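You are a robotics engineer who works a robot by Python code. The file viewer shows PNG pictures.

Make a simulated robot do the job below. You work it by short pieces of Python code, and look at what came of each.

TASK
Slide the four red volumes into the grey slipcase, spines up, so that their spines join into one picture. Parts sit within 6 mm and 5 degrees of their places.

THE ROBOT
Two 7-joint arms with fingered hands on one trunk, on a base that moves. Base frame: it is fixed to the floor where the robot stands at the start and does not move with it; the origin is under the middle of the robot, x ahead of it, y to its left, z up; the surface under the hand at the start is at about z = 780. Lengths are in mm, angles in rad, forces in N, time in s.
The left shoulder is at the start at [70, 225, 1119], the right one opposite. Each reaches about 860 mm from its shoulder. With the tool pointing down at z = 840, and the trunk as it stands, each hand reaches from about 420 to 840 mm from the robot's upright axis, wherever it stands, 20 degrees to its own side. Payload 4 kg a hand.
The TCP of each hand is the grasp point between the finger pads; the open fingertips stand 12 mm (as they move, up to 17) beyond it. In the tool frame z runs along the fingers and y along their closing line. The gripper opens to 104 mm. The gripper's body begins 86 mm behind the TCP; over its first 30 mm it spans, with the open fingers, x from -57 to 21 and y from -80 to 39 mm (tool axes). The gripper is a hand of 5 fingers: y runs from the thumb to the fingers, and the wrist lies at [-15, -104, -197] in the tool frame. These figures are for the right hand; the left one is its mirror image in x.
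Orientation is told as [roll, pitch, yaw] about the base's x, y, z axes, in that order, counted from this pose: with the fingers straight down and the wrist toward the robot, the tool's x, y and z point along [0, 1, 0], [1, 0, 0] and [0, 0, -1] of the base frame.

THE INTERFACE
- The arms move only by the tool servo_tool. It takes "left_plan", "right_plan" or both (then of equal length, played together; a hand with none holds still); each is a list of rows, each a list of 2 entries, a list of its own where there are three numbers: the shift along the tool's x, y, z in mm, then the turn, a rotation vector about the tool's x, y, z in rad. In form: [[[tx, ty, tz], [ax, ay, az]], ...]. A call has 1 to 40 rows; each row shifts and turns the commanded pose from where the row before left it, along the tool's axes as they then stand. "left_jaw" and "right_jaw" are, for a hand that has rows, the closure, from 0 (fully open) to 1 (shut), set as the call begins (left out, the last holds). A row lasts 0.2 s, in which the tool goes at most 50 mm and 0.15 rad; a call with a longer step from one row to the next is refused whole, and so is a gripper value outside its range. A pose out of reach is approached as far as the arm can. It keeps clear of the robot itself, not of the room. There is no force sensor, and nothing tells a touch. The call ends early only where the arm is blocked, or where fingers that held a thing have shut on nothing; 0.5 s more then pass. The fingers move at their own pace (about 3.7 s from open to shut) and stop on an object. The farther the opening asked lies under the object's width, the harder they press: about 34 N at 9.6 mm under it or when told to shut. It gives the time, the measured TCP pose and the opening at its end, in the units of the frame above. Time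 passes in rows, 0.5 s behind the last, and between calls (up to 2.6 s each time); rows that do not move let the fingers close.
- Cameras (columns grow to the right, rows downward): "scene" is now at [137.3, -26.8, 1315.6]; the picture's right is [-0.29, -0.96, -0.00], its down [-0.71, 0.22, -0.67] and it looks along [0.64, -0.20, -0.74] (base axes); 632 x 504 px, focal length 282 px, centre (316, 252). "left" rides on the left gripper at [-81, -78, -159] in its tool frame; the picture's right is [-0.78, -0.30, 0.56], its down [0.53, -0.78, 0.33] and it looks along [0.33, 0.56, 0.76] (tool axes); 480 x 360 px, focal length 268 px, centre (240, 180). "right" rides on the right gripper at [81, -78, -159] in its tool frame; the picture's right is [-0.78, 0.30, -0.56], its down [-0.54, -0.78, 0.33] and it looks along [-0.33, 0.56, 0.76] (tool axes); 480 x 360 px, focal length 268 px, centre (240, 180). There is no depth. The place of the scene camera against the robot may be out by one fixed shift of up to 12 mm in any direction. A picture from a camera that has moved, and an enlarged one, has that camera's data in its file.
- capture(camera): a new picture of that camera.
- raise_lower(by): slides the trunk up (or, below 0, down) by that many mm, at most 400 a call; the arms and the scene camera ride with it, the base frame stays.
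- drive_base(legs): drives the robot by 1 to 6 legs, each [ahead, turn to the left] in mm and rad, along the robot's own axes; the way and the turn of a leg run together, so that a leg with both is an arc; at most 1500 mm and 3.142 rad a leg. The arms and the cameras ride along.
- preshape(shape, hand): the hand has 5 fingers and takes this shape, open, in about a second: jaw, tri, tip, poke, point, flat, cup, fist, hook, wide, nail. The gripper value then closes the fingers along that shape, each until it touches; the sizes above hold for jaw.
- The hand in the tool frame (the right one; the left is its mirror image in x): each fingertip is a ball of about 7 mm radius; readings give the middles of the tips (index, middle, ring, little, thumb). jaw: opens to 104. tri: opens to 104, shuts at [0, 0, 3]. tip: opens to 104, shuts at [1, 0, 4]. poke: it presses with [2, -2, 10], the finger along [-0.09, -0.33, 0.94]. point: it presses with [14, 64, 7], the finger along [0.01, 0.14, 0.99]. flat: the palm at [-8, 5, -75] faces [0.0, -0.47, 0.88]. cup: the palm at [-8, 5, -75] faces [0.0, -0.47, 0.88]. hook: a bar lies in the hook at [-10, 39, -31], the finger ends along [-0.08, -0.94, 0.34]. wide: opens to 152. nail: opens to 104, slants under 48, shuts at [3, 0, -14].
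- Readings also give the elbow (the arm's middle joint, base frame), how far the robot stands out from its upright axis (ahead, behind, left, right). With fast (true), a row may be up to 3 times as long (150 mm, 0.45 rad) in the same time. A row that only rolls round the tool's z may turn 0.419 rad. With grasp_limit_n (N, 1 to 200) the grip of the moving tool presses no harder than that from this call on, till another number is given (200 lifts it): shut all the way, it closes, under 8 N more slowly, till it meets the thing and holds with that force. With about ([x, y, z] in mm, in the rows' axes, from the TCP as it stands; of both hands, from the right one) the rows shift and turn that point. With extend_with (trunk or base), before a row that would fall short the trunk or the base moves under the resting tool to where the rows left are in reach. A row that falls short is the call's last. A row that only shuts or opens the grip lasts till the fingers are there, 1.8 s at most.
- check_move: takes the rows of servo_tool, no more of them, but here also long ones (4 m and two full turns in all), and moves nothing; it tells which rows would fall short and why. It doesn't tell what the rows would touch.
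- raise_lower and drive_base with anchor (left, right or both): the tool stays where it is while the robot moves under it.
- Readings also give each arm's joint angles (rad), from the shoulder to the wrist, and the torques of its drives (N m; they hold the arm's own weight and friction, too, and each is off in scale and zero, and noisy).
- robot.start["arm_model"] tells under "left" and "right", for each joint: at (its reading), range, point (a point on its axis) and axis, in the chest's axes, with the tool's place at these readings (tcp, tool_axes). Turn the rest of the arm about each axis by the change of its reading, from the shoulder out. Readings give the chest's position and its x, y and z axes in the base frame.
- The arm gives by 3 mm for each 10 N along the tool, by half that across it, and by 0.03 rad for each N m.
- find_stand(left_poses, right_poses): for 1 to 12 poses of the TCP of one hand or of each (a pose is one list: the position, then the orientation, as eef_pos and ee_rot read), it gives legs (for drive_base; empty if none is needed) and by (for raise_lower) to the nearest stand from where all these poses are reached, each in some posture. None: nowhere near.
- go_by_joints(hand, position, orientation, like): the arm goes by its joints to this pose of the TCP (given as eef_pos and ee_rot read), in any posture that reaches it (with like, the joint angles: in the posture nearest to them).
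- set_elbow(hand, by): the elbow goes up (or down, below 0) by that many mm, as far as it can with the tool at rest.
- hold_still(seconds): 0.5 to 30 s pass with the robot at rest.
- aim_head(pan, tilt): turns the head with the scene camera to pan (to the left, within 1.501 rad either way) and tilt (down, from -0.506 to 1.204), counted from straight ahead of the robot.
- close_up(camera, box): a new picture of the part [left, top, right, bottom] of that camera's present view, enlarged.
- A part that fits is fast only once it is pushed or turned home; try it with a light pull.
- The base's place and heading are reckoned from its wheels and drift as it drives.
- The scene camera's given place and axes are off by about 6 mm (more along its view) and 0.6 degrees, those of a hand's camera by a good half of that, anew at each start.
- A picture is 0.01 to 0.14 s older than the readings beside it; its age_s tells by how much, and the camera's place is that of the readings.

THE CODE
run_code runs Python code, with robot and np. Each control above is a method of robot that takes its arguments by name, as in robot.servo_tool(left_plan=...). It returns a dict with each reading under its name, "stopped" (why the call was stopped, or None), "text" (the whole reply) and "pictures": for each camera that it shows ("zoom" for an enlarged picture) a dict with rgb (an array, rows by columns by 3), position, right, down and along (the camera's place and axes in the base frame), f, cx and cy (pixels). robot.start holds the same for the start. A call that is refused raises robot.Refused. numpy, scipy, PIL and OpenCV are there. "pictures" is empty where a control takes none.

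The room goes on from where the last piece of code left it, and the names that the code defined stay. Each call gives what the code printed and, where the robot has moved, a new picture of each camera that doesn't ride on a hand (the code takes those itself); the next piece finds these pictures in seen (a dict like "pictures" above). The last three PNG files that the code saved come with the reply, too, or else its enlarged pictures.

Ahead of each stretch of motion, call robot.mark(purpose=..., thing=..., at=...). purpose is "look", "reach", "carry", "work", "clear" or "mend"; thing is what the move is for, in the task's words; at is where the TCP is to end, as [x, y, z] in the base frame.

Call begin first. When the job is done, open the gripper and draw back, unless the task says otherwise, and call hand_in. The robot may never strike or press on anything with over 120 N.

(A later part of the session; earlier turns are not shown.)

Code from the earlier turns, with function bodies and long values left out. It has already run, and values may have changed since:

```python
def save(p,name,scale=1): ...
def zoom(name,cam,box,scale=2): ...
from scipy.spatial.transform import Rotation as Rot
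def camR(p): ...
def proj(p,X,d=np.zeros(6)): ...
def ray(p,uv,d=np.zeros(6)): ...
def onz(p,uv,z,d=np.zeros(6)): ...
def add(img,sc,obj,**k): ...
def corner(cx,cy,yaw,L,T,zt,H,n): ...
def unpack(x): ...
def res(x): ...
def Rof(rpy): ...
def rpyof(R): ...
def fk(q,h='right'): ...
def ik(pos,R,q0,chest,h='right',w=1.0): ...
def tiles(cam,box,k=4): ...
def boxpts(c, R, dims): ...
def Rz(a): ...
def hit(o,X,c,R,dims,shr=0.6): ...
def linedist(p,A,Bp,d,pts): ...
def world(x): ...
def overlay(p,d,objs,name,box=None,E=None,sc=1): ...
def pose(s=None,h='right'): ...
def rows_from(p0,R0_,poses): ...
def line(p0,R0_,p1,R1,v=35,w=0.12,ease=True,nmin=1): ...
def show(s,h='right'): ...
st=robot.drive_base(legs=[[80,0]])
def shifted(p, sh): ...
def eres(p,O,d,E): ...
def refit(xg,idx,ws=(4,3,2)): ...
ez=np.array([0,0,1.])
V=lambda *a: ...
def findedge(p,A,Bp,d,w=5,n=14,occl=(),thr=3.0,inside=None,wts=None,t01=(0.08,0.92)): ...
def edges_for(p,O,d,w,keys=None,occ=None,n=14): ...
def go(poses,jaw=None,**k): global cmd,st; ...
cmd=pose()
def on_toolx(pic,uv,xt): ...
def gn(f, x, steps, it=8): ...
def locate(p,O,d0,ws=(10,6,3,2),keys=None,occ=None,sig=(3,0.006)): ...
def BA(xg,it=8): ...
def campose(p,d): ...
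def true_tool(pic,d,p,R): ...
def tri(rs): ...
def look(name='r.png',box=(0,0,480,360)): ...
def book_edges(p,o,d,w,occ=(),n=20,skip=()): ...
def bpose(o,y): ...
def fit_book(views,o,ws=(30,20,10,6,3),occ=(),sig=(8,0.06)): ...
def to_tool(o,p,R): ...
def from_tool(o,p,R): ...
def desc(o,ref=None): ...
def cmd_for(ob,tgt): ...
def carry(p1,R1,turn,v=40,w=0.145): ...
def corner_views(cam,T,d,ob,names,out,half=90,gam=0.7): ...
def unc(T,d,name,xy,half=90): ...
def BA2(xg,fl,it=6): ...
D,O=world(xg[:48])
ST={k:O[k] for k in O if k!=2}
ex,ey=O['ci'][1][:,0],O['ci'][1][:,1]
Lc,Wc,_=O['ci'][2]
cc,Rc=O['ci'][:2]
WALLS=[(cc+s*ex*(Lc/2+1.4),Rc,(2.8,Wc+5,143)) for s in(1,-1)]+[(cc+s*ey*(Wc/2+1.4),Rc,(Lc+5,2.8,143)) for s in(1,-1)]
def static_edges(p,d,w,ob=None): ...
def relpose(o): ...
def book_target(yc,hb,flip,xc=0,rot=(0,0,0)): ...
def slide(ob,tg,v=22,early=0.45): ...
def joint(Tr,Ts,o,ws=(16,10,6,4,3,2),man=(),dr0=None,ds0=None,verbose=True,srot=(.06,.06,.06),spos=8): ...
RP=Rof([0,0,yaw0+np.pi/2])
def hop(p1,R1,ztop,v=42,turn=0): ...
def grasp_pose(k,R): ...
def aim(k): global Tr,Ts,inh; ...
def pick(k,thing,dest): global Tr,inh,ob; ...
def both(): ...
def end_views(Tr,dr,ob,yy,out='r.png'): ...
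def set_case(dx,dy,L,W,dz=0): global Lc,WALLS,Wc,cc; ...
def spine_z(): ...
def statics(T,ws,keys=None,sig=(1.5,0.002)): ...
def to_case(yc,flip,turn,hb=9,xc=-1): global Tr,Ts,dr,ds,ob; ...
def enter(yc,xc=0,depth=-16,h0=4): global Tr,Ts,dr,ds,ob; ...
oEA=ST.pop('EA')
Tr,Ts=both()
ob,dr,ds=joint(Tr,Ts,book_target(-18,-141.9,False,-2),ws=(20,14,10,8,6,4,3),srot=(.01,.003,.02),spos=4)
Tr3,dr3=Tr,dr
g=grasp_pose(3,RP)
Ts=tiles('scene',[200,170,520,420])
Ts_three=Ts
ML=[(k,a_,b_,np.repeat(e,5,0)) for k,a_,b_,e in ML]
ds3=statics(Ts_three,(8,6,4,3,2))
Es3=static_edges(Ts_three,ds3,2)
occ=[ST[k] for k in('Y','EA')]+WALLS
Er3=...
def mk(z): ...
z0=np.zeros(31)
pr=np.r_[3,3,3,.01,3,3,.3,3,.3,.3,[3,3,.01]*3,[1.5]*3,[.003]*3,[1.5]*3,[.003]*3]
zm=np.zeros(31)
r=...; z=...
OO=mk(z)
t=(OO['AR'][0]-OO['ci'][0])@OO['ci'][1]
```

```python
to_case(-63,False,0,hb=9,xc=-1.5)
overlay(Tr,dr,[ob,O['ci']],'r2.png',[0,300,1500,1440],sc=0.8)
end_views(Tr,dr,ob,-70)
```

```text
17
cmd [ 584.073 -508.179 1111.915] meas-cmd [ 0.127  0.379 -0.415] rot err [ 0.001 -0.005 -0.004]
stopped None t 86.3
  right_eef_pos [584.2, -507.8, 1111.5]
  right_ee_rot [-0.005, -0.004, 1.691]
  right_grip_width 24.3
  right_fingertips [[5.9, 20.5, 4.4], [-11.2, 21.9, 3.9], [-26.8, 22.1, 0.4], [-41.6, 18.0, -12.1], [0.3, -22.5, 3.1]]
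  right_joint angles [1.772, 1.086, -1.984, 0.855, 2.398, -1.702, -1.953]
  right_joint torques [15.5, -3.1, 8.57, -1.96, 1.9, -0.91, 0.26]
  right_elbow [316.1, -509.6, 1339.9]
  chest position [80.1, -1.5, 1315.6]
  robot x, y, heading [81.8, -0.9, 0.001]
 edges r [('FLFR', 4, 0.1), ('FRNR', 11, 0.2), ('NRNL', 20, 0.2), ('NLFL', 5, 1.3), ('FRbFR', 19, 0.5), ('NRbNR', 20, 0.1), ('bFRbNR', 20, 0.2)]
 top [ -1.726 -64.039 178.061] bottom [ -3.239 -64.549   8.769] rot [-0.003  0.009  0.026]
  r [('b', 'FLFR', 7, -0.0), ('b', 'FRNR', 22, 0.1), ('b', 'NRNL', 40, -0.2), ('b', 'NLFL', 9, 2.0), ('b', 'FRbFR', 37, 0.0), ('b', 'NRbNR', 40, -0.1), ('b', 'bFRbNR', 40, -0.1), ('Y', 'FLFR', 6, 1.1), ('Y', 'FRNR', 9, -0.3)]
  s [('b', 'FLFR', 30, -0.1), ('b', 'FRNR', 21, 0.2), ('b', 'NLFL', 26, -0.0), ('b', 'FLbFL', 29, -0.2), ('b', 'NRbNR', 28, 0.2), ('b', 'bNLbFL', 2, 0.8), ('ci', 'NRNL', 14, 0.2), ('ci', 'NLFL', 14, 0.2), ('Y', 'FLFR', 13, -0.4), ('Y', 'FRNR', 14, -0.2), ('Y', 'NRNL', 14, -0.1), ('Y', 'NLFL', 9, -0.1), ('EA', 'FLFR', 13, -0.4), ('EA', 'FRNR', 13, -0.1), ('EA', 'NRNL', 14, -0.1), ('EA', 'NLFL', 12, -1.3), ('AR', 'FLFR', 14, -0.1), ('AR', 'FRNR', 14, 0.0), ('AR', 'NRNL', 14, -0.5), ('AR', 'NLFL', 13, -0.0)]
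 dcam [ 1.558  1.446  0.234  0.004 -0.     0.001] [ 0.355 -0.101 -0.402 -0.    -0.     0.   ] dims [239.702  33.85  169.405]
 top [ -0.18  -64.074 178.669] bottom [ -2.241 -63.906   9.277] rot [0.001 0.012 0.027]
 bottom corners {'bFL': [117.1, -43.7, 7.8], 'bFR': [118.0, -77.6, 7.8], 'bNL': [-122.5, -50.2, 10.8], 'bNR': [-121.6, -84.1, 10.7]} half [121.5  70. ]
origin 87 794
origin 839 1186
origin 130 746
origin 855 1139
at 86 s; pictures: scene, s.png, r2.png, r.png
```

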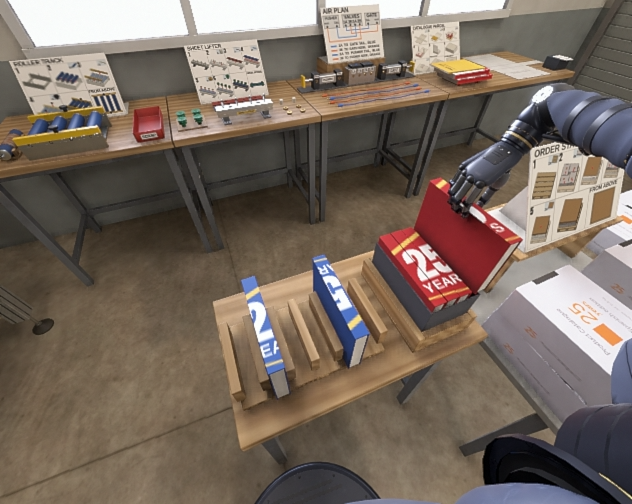

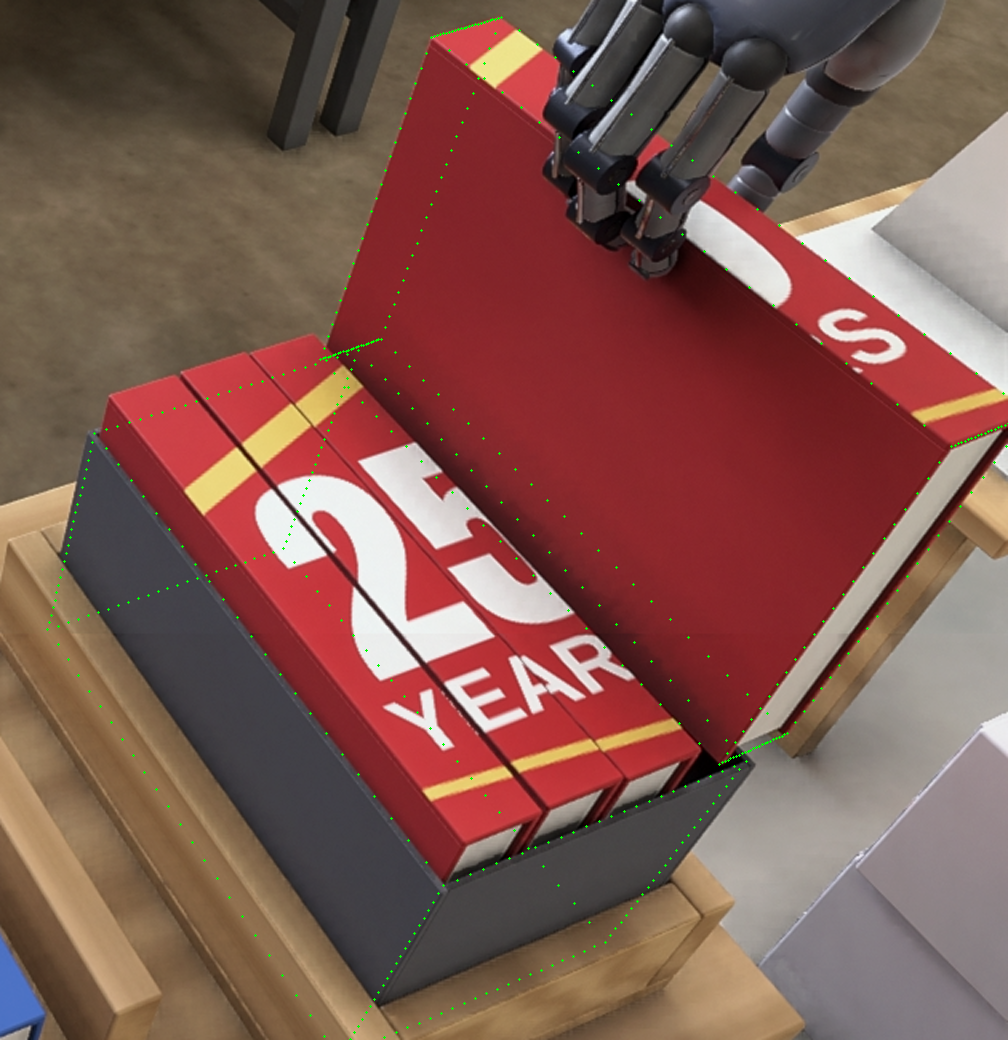

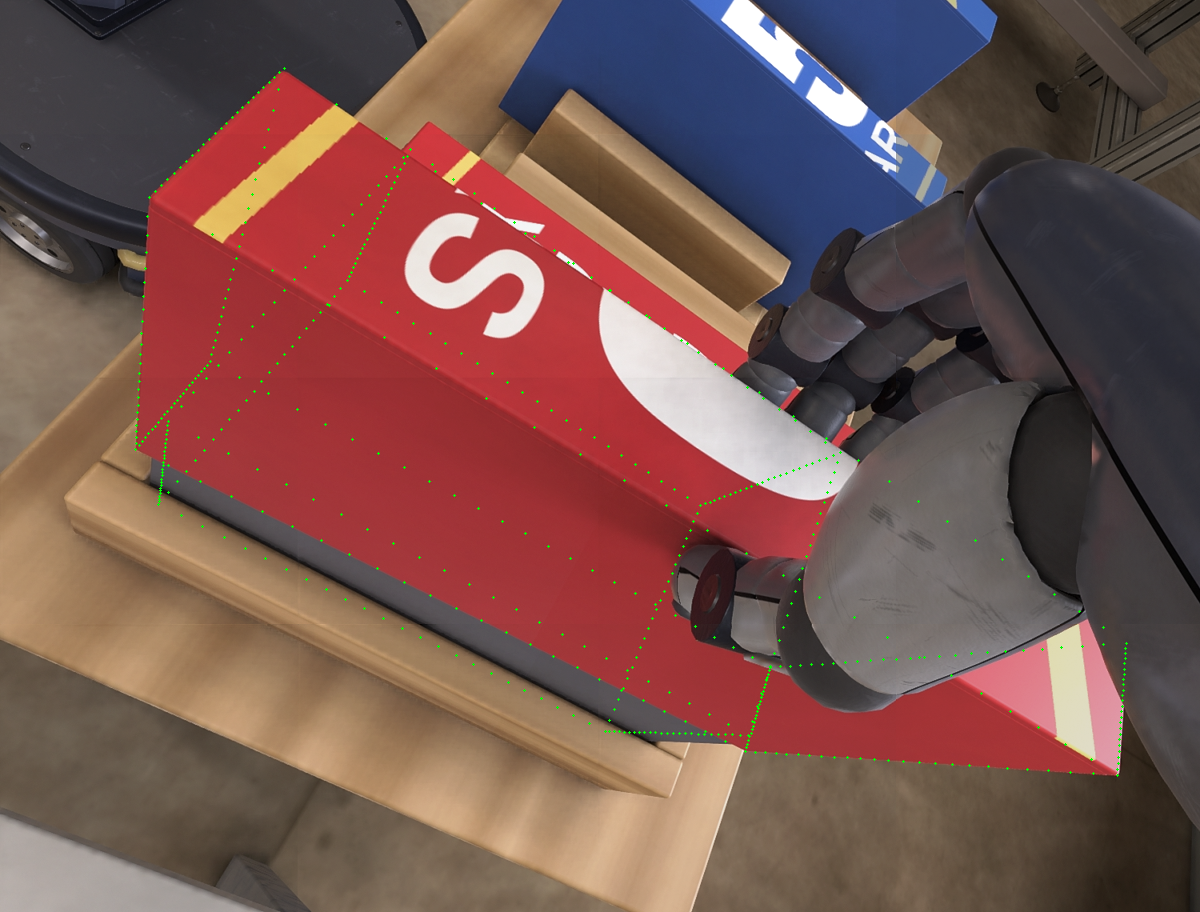

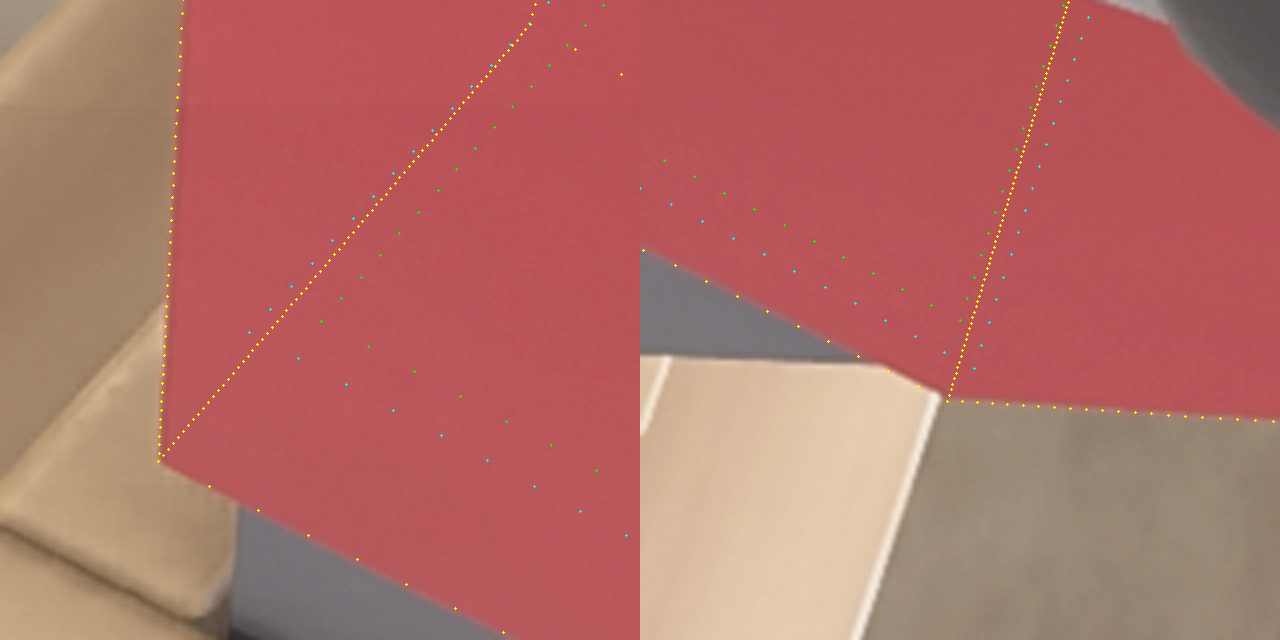

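```python
bt,rv,flip=relpose(ob)
cA=cmd_for(ob,book_target(-59,8,False,0,(0.01,rv[1],0.008)))
cB=cmd_for(ob,book_target(-42,6,False,0,(0.055,rv[1],0.006)))
go(line(*cmd,*cA,nmin=2,ease=False)+line(*cA,*cB,nmin=5));show(st)
Tr,Ts=both()
keep={k:ST.pop(k) for k in('Y','EA','AR')}
def hidden_fit(o):
    global ob,dr,ds
    WALLS.extend(keep.values())
    try: ob,dr,ds=joint(Tr,Ts,o,ws=(20,14,10,8,6,4,3))
    finally: del WALLS[4:]
o=fit_book([(Tr,D['r']+V(1.5,1.5,0,.004,0,0))],book_target(-51,6,False,0,(0,rv[1],0)));desc(o)
hidden_fit(o)
overlay(Ts,ds,[ob,O['ci']],'s.png',[1450,700,2080,1350],sc=1.6)
end_views(Tr,dr,ob,-68)
```

```text
cmd [ 585.129 -494.769 1108.295] meas-cmd [ 0.271 -0.031  0.705] rot err [-0.004 -0.005 -0.001]
stopped None t 88.5
  right_eef_pos [585.4, -494.8, 1109.0]
  right_ee_rot [-0.005, -0.053, 1.673]
  right_grip_width 24.6
  right_fingertips [[5.9, 20.5, 4.4], [-11.2, 21.9, 3.9], [-26.8, 22.1, 0.4], [-41.6, 18.0, -12.1], [0.3, -22.5, 3.1]]
  right_joint angles [1.744, 1.093, -1.96, 0.874, 2.438, -1.688, -1.929]
  right_joint torques [15.48, -3.01, 8.98, -1.43, 2.64, -0.95, 0.28]
  right_elbow [315.4, -511.0, 1336.8]
  chest position [80.1, -1.8, 1315.6]
  robot x, y, heading [81.8, -0.9, 0.001]
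 edges r [('FLFR', 4, 0.1), ('FRNR', 13, 0.1), ('NRNL', 20, 0.2), ('NLFL', 6, 1.1), ('FRbFR', 20, 0.9), ('NRbNR', 20, 0.3), ('bFRbNR', 20, 0.1)]
 top [  3.177 -51.516 175.028] bottom [  2.02  -53.491   5.639] rot [-0.012  0.007 -0.002]
  r [('b', 'FLFR', 8, -0.2), ('b', 'FRNR', 24, 0.1), ('b', 'NRNL', 40, -0.2), ('b', 'NLFL', 11, 1.3), ('b', 'FRbFR', 40, 0.2), ('b', 'NRbNR', 40, -0.2), ('b', 'bFRbNR', 40, -0.1), ('ci', 'FRNR', 6, -0.0)]
  s [('b', 'FLFR', 30, -0.1), ('b', 'FRNR', 22, 0.2), ('b', 'NLFL', 26, 0.0), ('b', 'FLbFL', 27, -0.2), ('b', 'NRbNR', 30, 0.1), ('ci', 'NRNL', 14, -0.1), ('ci', 'NLFL', 14, 0.0)]
 dcam [ 0.697  0.229  0.543  0.002 -0.002  0.001] [ 0.522  0.585 -0.685  0.001 -0.     0.001] dims [239.693  33.85  169.725]
 top [  1.872 -50.874 174.348] bottom [  0.31  -53.13    4.646] rot [-0.013  0.009 -0.002]
 bottom corners {'bFL': [120.2, -36.5, 3.3], 'bFR': [120.1, -70.3, 3.8], 'bNL': [-119.5, -35.9, 5.5], 'bNR': [-119.6, -69.8, 6.0]} half [121.5  70. ]
origin 59 808
origin 840 1191
at 89 s; pictures: scene, s.png, r.png
```

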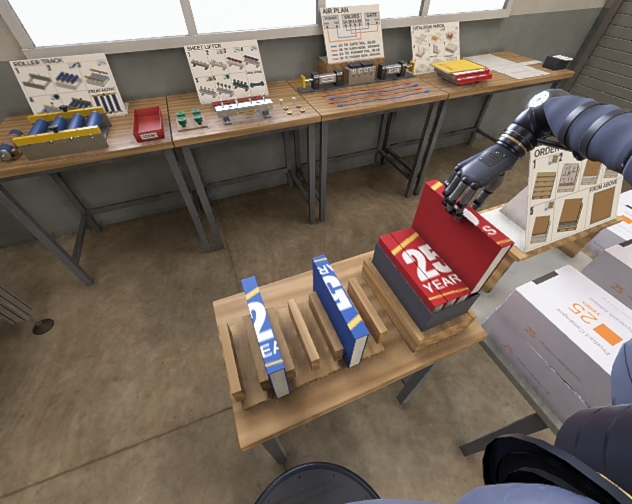

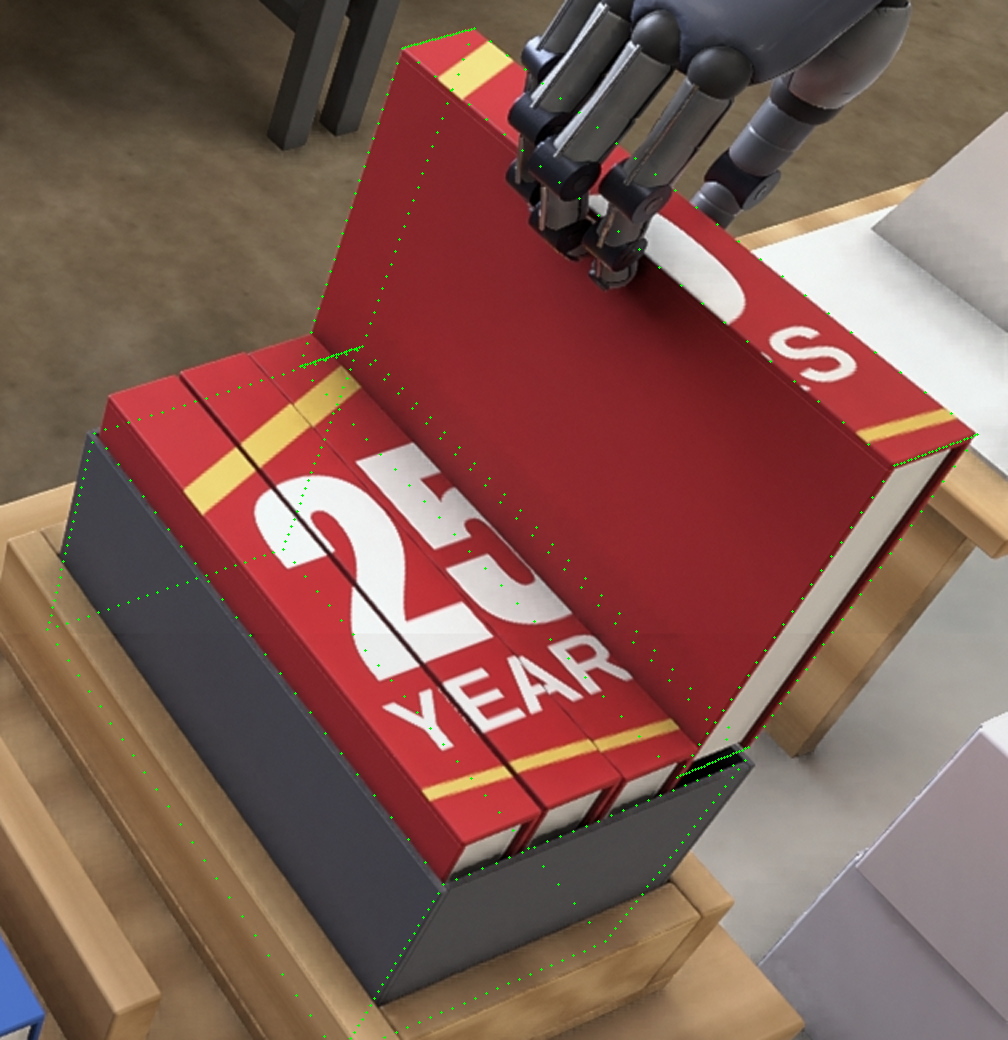

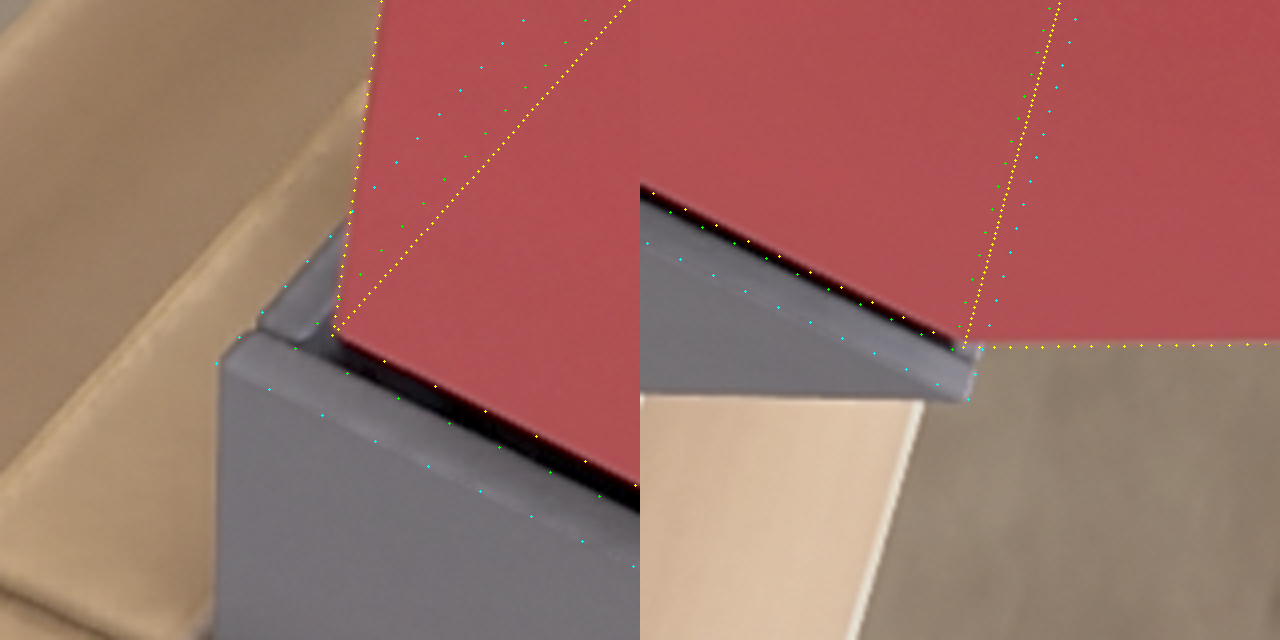

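```python
p0,R0c=cmd
R1=Rot.from_rotvec(ex*0.055).as_matrix()@R0c
go(line(p0,R0c,p0+4*ey+0.5*ez-0.3*ex,R1,nmin=4));show(st)
Tr,Ts=both()
o=fit_book([(Tr,D['r']+V(1,1,0,.003,0,0))],book_target(-51,5,False,0,(-0.02,0.009,0)));desc(o)
hidden_fit(o)
overlay(Ts,ds,[ob,O['ci']],'s.png',[1450,700,2080,1350],sc=1.6)
end_views(Tr,dr,ob,-68)
```

```text
cmd [ 584.481 -490.811 1108.795] meas-cmd [ 0.919 -0.089 -0.095] rot err [-0.007  0.003  0.004]
stopped None t 89.6
  right_eef_pos [585.4, -490.9, 1108.7]
  right_ee_rot [0.003, -0.106, 1.677]
  right_grip_width 25.2
  right_fingertips [[5.9, 20.5, 4.4], [-11.1, 20.9, 4.4], [-26.8, 22.1, 0.4], [-41.6, 18.0, -12.1], [0.3, -22.5, 3.1]]
  right_joint angles [1.712, 1.075, -1.943, 0.826, 2.484, -1.728, -1.946]
  right_joint torques [15.08, -3.7, 8.99, -1.4, 3.08, -1.08, 0.2]
  right_elbow [322.1, -508.4, 1331.7]
  chest position [80.2, -1.9, 1315.6]
  robot x, y, heading [81.8, -0.9, 0.001]
 edges r [('FLFR', 2, 0.1), ('FRNR', 11, 0.2), ('NRNL', 20, 0.1), ('NLFL', 6, 1.3), ('FRbFR', 20, 0.3), ('NRbNR', 20, 0.2), ('bFRbNR', 20, 0.5)]
 top [  2.471 -47.411 175.894] bottom [  1.844 -51.15    6.211] rot [-0.022  0.004  0.001]
  r [('b', 'FLFR', 4, -0.4), ('b', 'FRNR', 22, 0.2), ('b', 'NRNL', 40, -0.2), ('b', 'NLFL', 11, 1.3), ('b', 'FRbFR', 40, 0.1), ('b', 'NRbNR', 40, -0.2), ('b', 'bFRbNR', 40, -0.3), ('ci', 'FRNR', 14, -0.1)]
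  s [('b', 'FLFR', 30, -0.1), ('b', 'FRNR', 21, 0.2), ('b', 'NLFL', 27, 0.0), ('b', 'FLbFL', 28, -0.2), ('b', 'NRbNR', 30, 0.1), ('ci', 'NRNL', 14, 0.0), ('ci', 'NLFL', 14, 0.1)]
 dcam [ 0.546  0.572  1.106  0.002 -0.     0.003] [ 0.5    0.437 -0.807  0.001 -0.     0.   ] dims [239.685  33.85  169.583]
 top [  2.232 -46.717 174.807] bottom [  1.316 -50.583   5.27 ] rot [-0.023  0.005 -0.002]
 bottom corners {'bFL': [121.2, -33.9, 4.2], 'bFR': [121.1, -67.8, 5.0], 'bNL': [-118.5, -33.4, 5.5], 'bNR': [-118.6, -67.2, 6.3]} half [121.5  70. ]
origin 20 856
origin 829 1239
at 90 s; pictures: scene, s.png, r.png
```

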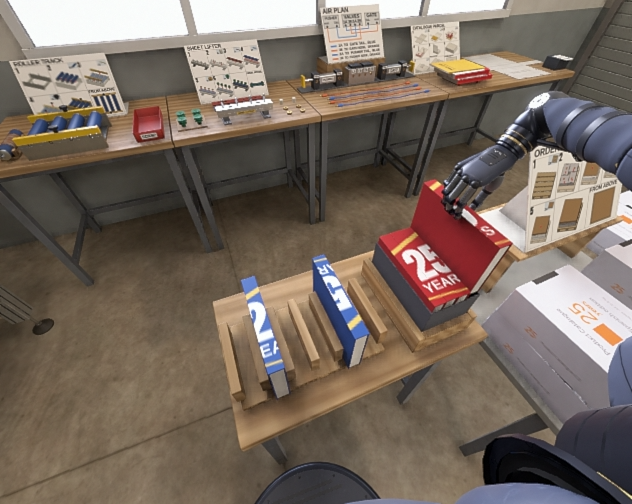

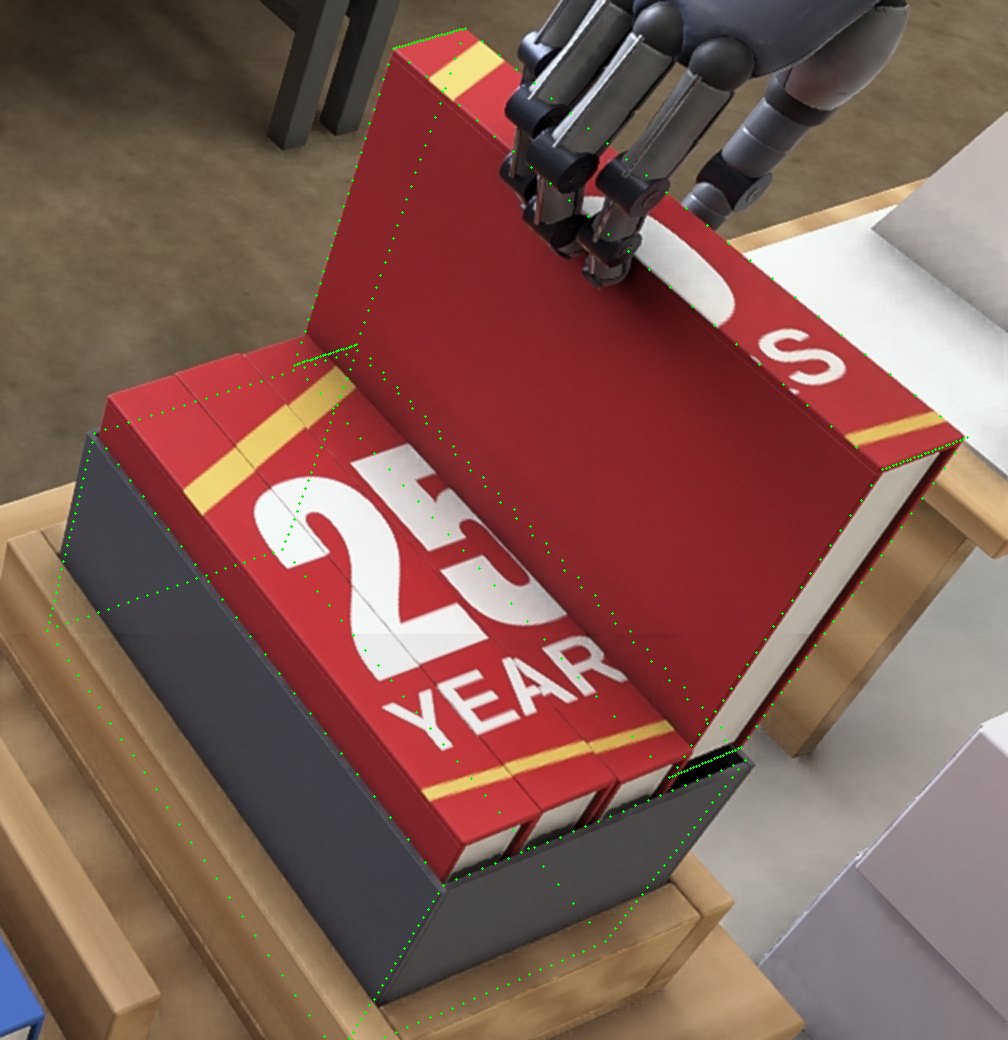

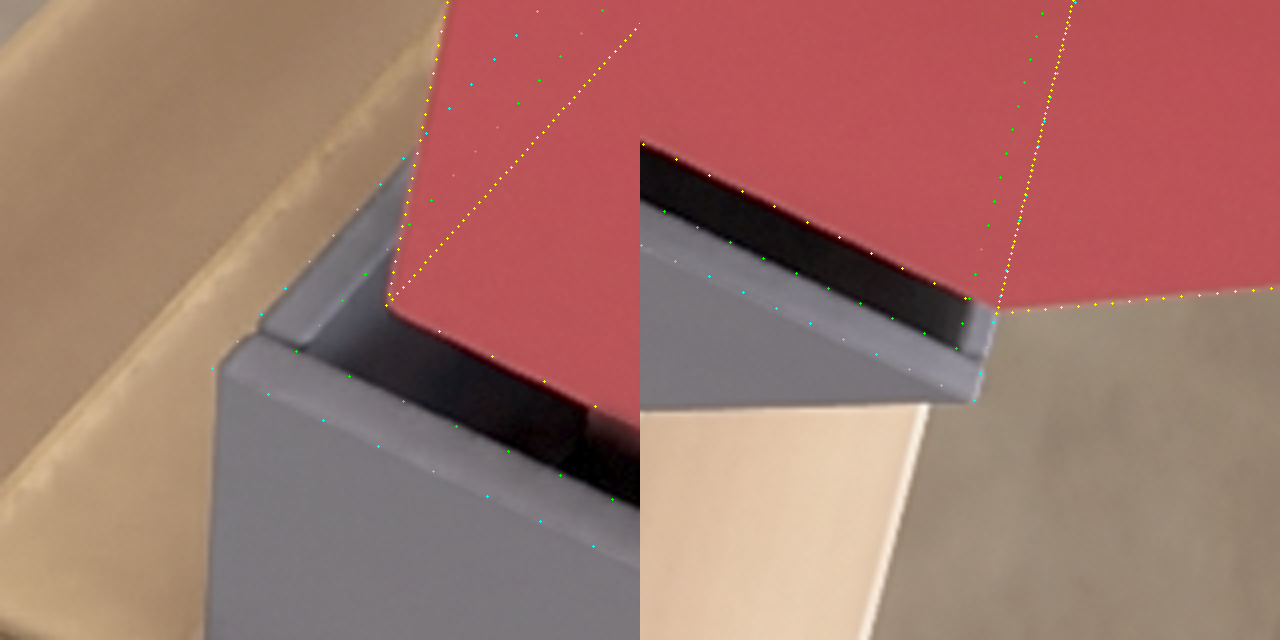

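```python
p0,R0c=cmd
go([(p0-a_*ex-h*ez-0.02*h*ey,R0c) for a_,h in ((1.0,.4),(1.7,1.2),(1.7,3),(1.7,5),(1.8,8),(2,12),(2,16),(2,20))]);show(st)
Tr,Ts=both()
o=fit_book([(Tr,D['r']+V(1,1,0,.003,0,0))],book_target(-51,-14,False,0,(-0.02,0.003,0)),occ=WALLS);desc(o)
hidden_fit(o)
overlay(Ts,ds,[ob,O['ci']],'s.png',[1450,700,2080,1350],sc=1.6)
end_views(Tr,dr,ob,-68)
```

```text
cmd [ 582.523 -491.384 1088.795] meas-cmd [-0.123  0.184  0.705] rot err [-0.002 -0.003 -0.001]
stopped None t 91.7
  right_eef_pos [582.4, -491.2, 1089.5]
  right_ee_rot [-0.004, -0.11, 1.673]
  right_grip_width 25.0
  right_fingertips [[6.2, 20.9, 4.5], [-11.1, 20.9, 4.4], [-28.0, 21.8, 0.0], [-41.6, 18.0, -12.1], [-1.2, -21.5, 2.7]]
  right_joint angles [1.66, 1.077, -1.929, 0.819, 2.489, -1.698, -1.979]
  right_joint torques [14.84, -2.51, 8.78, -1.55, 3.04, -1.52, 0.23]
  right_elbow [319.4, -506.5, 1325.3]
  chest position [79.9, -2.0, 1315.6]
  robot x, y, heading [81.8, -0.9, 0.001]
 edges r [('FRNR', 9, 0.8), ('NRNL', 20, 0.5), ('NLFL', 6, 0.6), ('FRbFR', 20, 0.4), ('NRbNR', 20, 0.1), ('bFRbNR', 7, 1.8)]
 top [  0.924 -47.755 151.976] bottom [  0.751 -49.594 -17.597] rot [-0.011  0.001 -0.012]
  r [('b', 'FRNR', 14, 0.7), ('b', 'NRNL', 40, -0.0), ('b', 'NLFL', 11, 0.9), ('b', 'FRbFR', 40, -0.3), ('b', 'NRbNR', 40, 0.0), ('b', 'bFRbNR', 22, 1.7), ('ci', 'FRNR', 14, -0.3)]
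  s [('b', 'FLFR', 30, -0.1), ('b', 'FRNR', 21, -0.3), ('b', 'NLFL', 29, -0.2), ('b', 'FLbFL', 24, -0.3), ('b', 'NRbNR', 29, 0.1), ('ci', 'NRNL', 14, -0.0), ('ci', 'NLFL', 14, -0.2)]
 dcam [ 1.63  -0.006 -0.3    0.    -0.003 -0.001] [ 0.786  1.06  -0.182  0.002 -0.001  0.001] dims [239.855  33.85  168.516]
 top [  0.985 -47.899 153.46 ] bottom [  0.494 -50.19  -15.039] rot [-0.014  0.003 -0.008]
 bottom corners {'bFL': [120.5, -34.2, -15.6], 'bFR': [120.3, -68.0, -15.1], 'bNL': [-119.3, -32.4, -14.9], 'bNR': [-119.6, -66.2, -14.5]} half [121.5  70. ]
origin 30 830
origin 870 1234
at 92 s; pictures: scene, s.png, r.png
```

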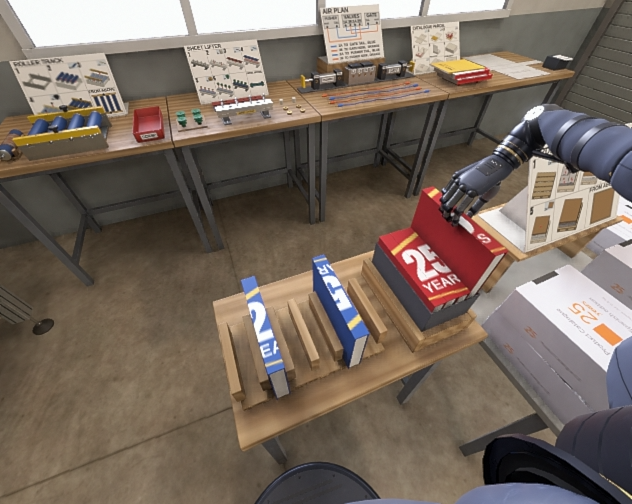

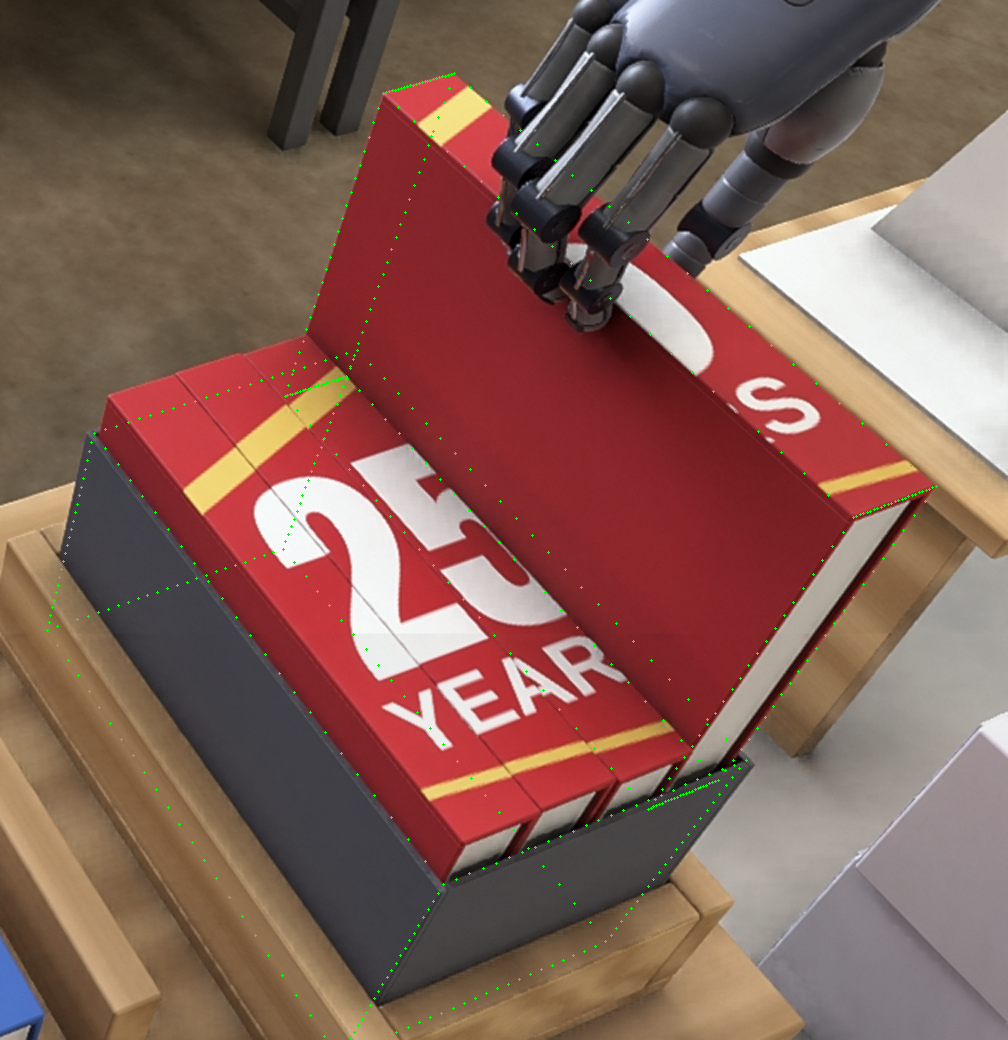

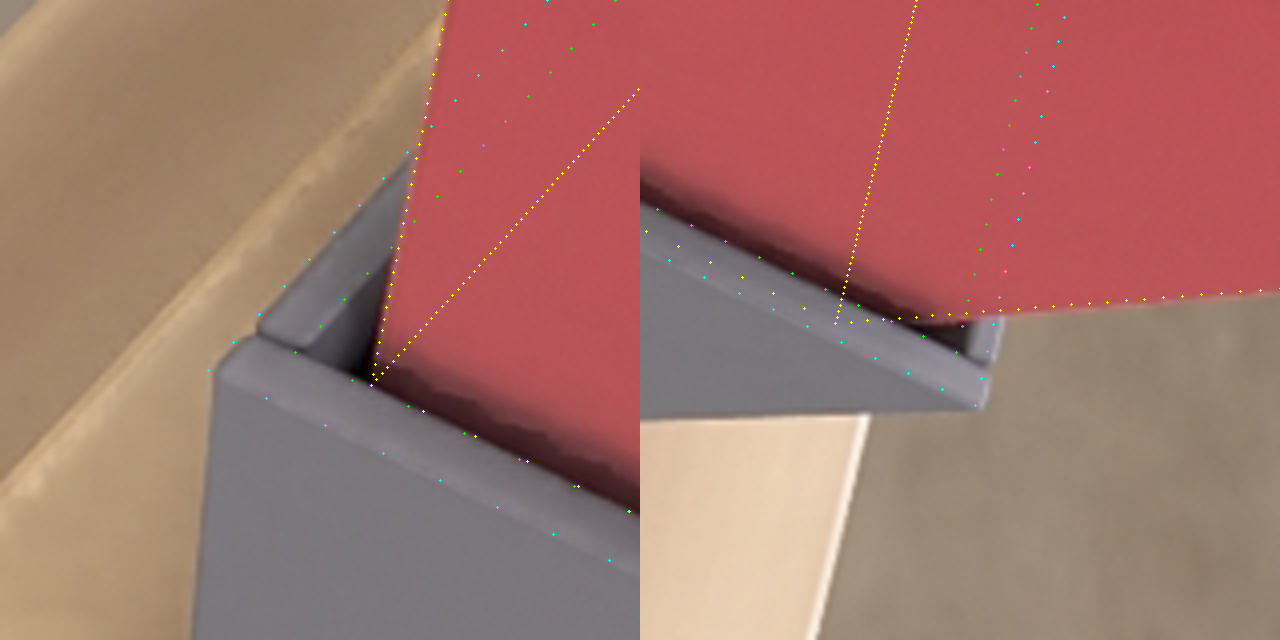

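```python
p0,R0c=cmd
p1=p0-107.5*ez-4*ey-0.3*ex
robot.mark(purpose='carry',thing='red volume with the S',at=[float(v) for v in p1])
sp=np.r_[.35,.7,1,1,1,1,.85,.65,.45,.25,.1];s=np.cumsum(sp)/sp.sum()
go([(p0+(p1-p0)*a_,Rot.from_rotvec(-ex*0.085*min(1,a_*1.3)).as_matrix()@R0c) for a_ in s]);show(st)
Tr,Ts=both()
WALLS.extend(keep.values())
ob,dr,ds=joint(Tr,Ts,book_target(-52,-123,False,0),ws=(20,14,10,8,6,4,3),srot=(.006,.006,.01),spos=4);del WALLS[4:]
a=robot.close_up(camera='scene',box=[385,225,490,309])['pictures']['zoom'];save(a,'s.png',1.8)
overlay(Tr,dr,[ob,O['ci']],'r.png',[0,200,1500,1440],sc=0.7)
```

```text
cmd [ 582.574 -495.395  981.295] meas-cmd [ 1.726 -0.305  1.205] rot err [ 0.004 -0.005  0.004]
stopped None t 94.8
  right_eef_pos [584.3, -495.7, 982.5]
  right_ee_rot [-0.005, -0.031, 1.678]
  right_grip_width 24.5
  right_fingertips [[5.8, 21.2, 4.0], [-11.1, 20.9, 4.4], [-27.4, 21.0, -0.3], [-41.6, 18.0, -12.1], [-0.4, -22.5, 3.0]]
  right_joint angles [1.436, 1.012, -1.927, 0.749, 2.492, -1.522, -2.121]
  right_joint torques [15.39, 3.19, 7.31, -3.04, 1.53, -0.95, 0.19]
  right_elbow [336.0, -496.3, 1283.7]
  chest position [80.0, -1.3, 1316.1]
  robot x, y, heading [81.8, -0.9, 0.001]
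  r [('b', 'FLFR', 10, -0.1), ('b', 'FRNR', 22, 0.3), ('b', 'NRNL', 40, -0.1), ('b', 'NLFL', 10, 1.7), ('b', 'FRbFR', 11, -0.1), ('b', 'NRbNR', 11, -0.3)]
  s [('b', 'FLFR', 30, 0.0), ('b', 'FRNR', 21, 0.0), ('b', 'NLFL', 28, 0.1), ('b', 'FLbFL', 4, -0.3), ('b', 'NRbNR', 9, 0.3), ('ci', 'NRNL', 14, 0.1), ('ci', 'NLFL', 14, 0.1)]
 dcam [-1.108  1.14   0.093  0.002 -0.001  0.003] [ 0.342  0.505 -0.095  0.001 -0.     0.   ] dims [239.902  33.85  169.3  ]
 top [  0.385 -52.76   46.496] bottom [   0.258  -53.184 -122.804] rot [-0.003  0.001 -0.004]
 bottom corners {'bFL': [120.3, -36.8, -122.9], 'bFR': [120.1, -70.6, -122.9], 'bNL': [-119.6, -35.8, -122.8], 'bNR': [-119.8, -69.6, -122.7]} half [121.5  70. ]
at 95 s; pictures: scene, s.png, r.png
```

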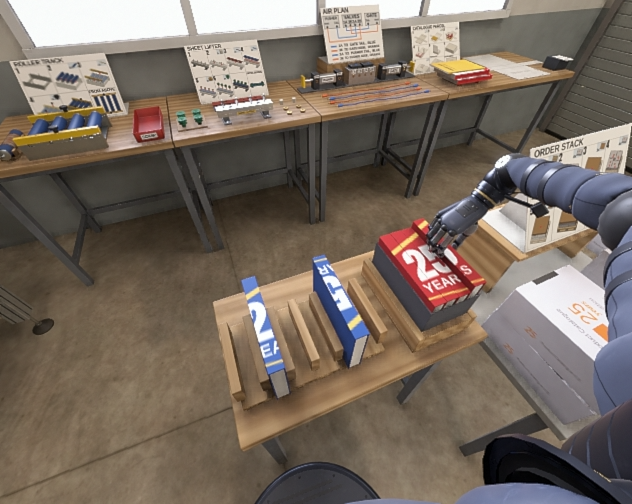

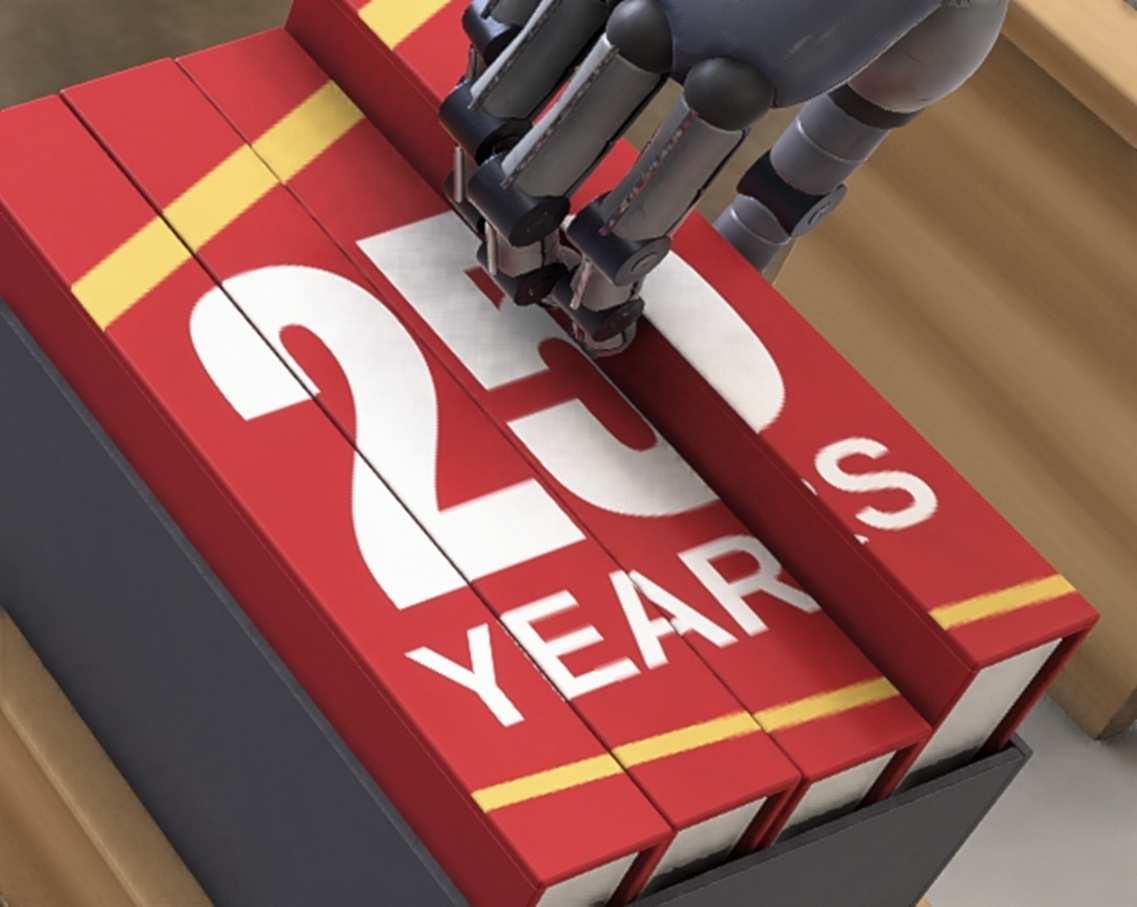

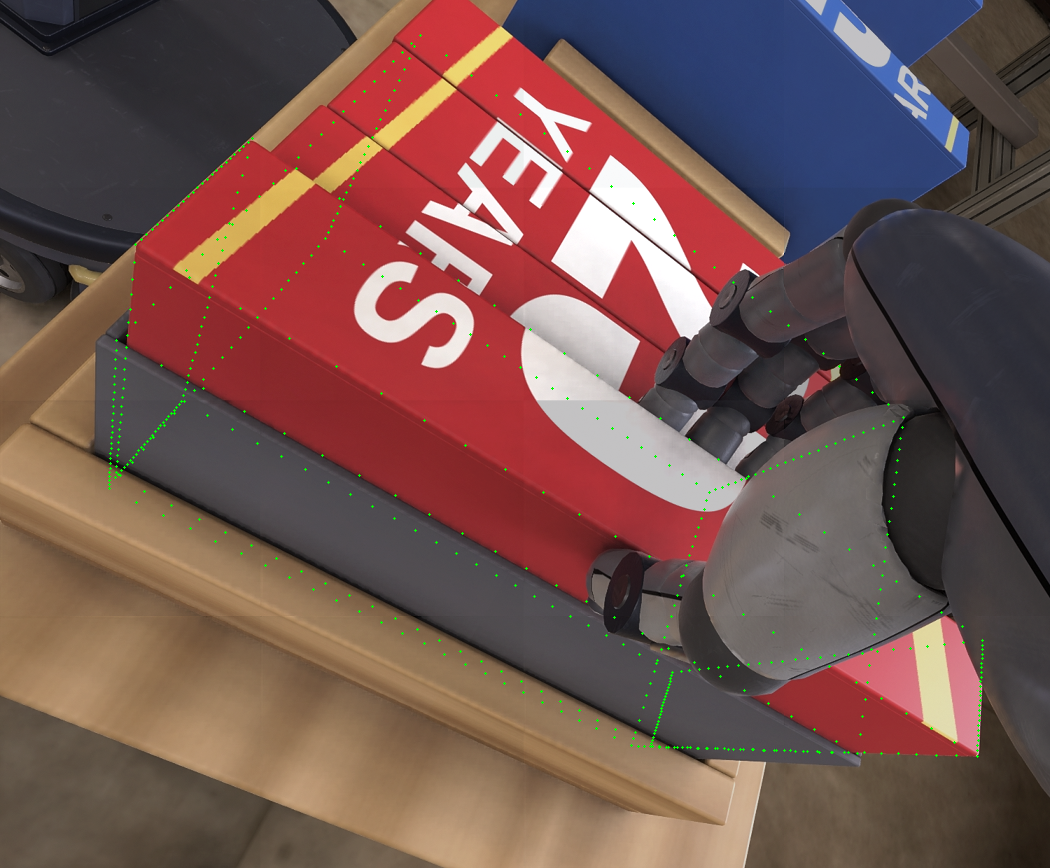

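```python
go([cmd],jaw=0.74,grasp_limit_n=4);print(st['time_s'],st['right_grip_width'],st['right_joint torques'])
a=robot.close_up(camera='scene',box=[385,225,490,309])['pictures']['zoom'];save(a,'s.png',1.8)
Tr,Ts=both();save(Tr['rgb'][100:1440,0:1500],'r.png',0.7)
```

```text
cmd [ 582.574 -495.395  981.295] meas-cmd [2.126 0.295 0.805] rot err [ 0.001 -0.005  0.004]
96.2 27.7 [12.02, 2.07, 4.66, -1.95, 0.81, -0.49, 0.15]
at 96 s; pictures: scene, s.png, r.png
```

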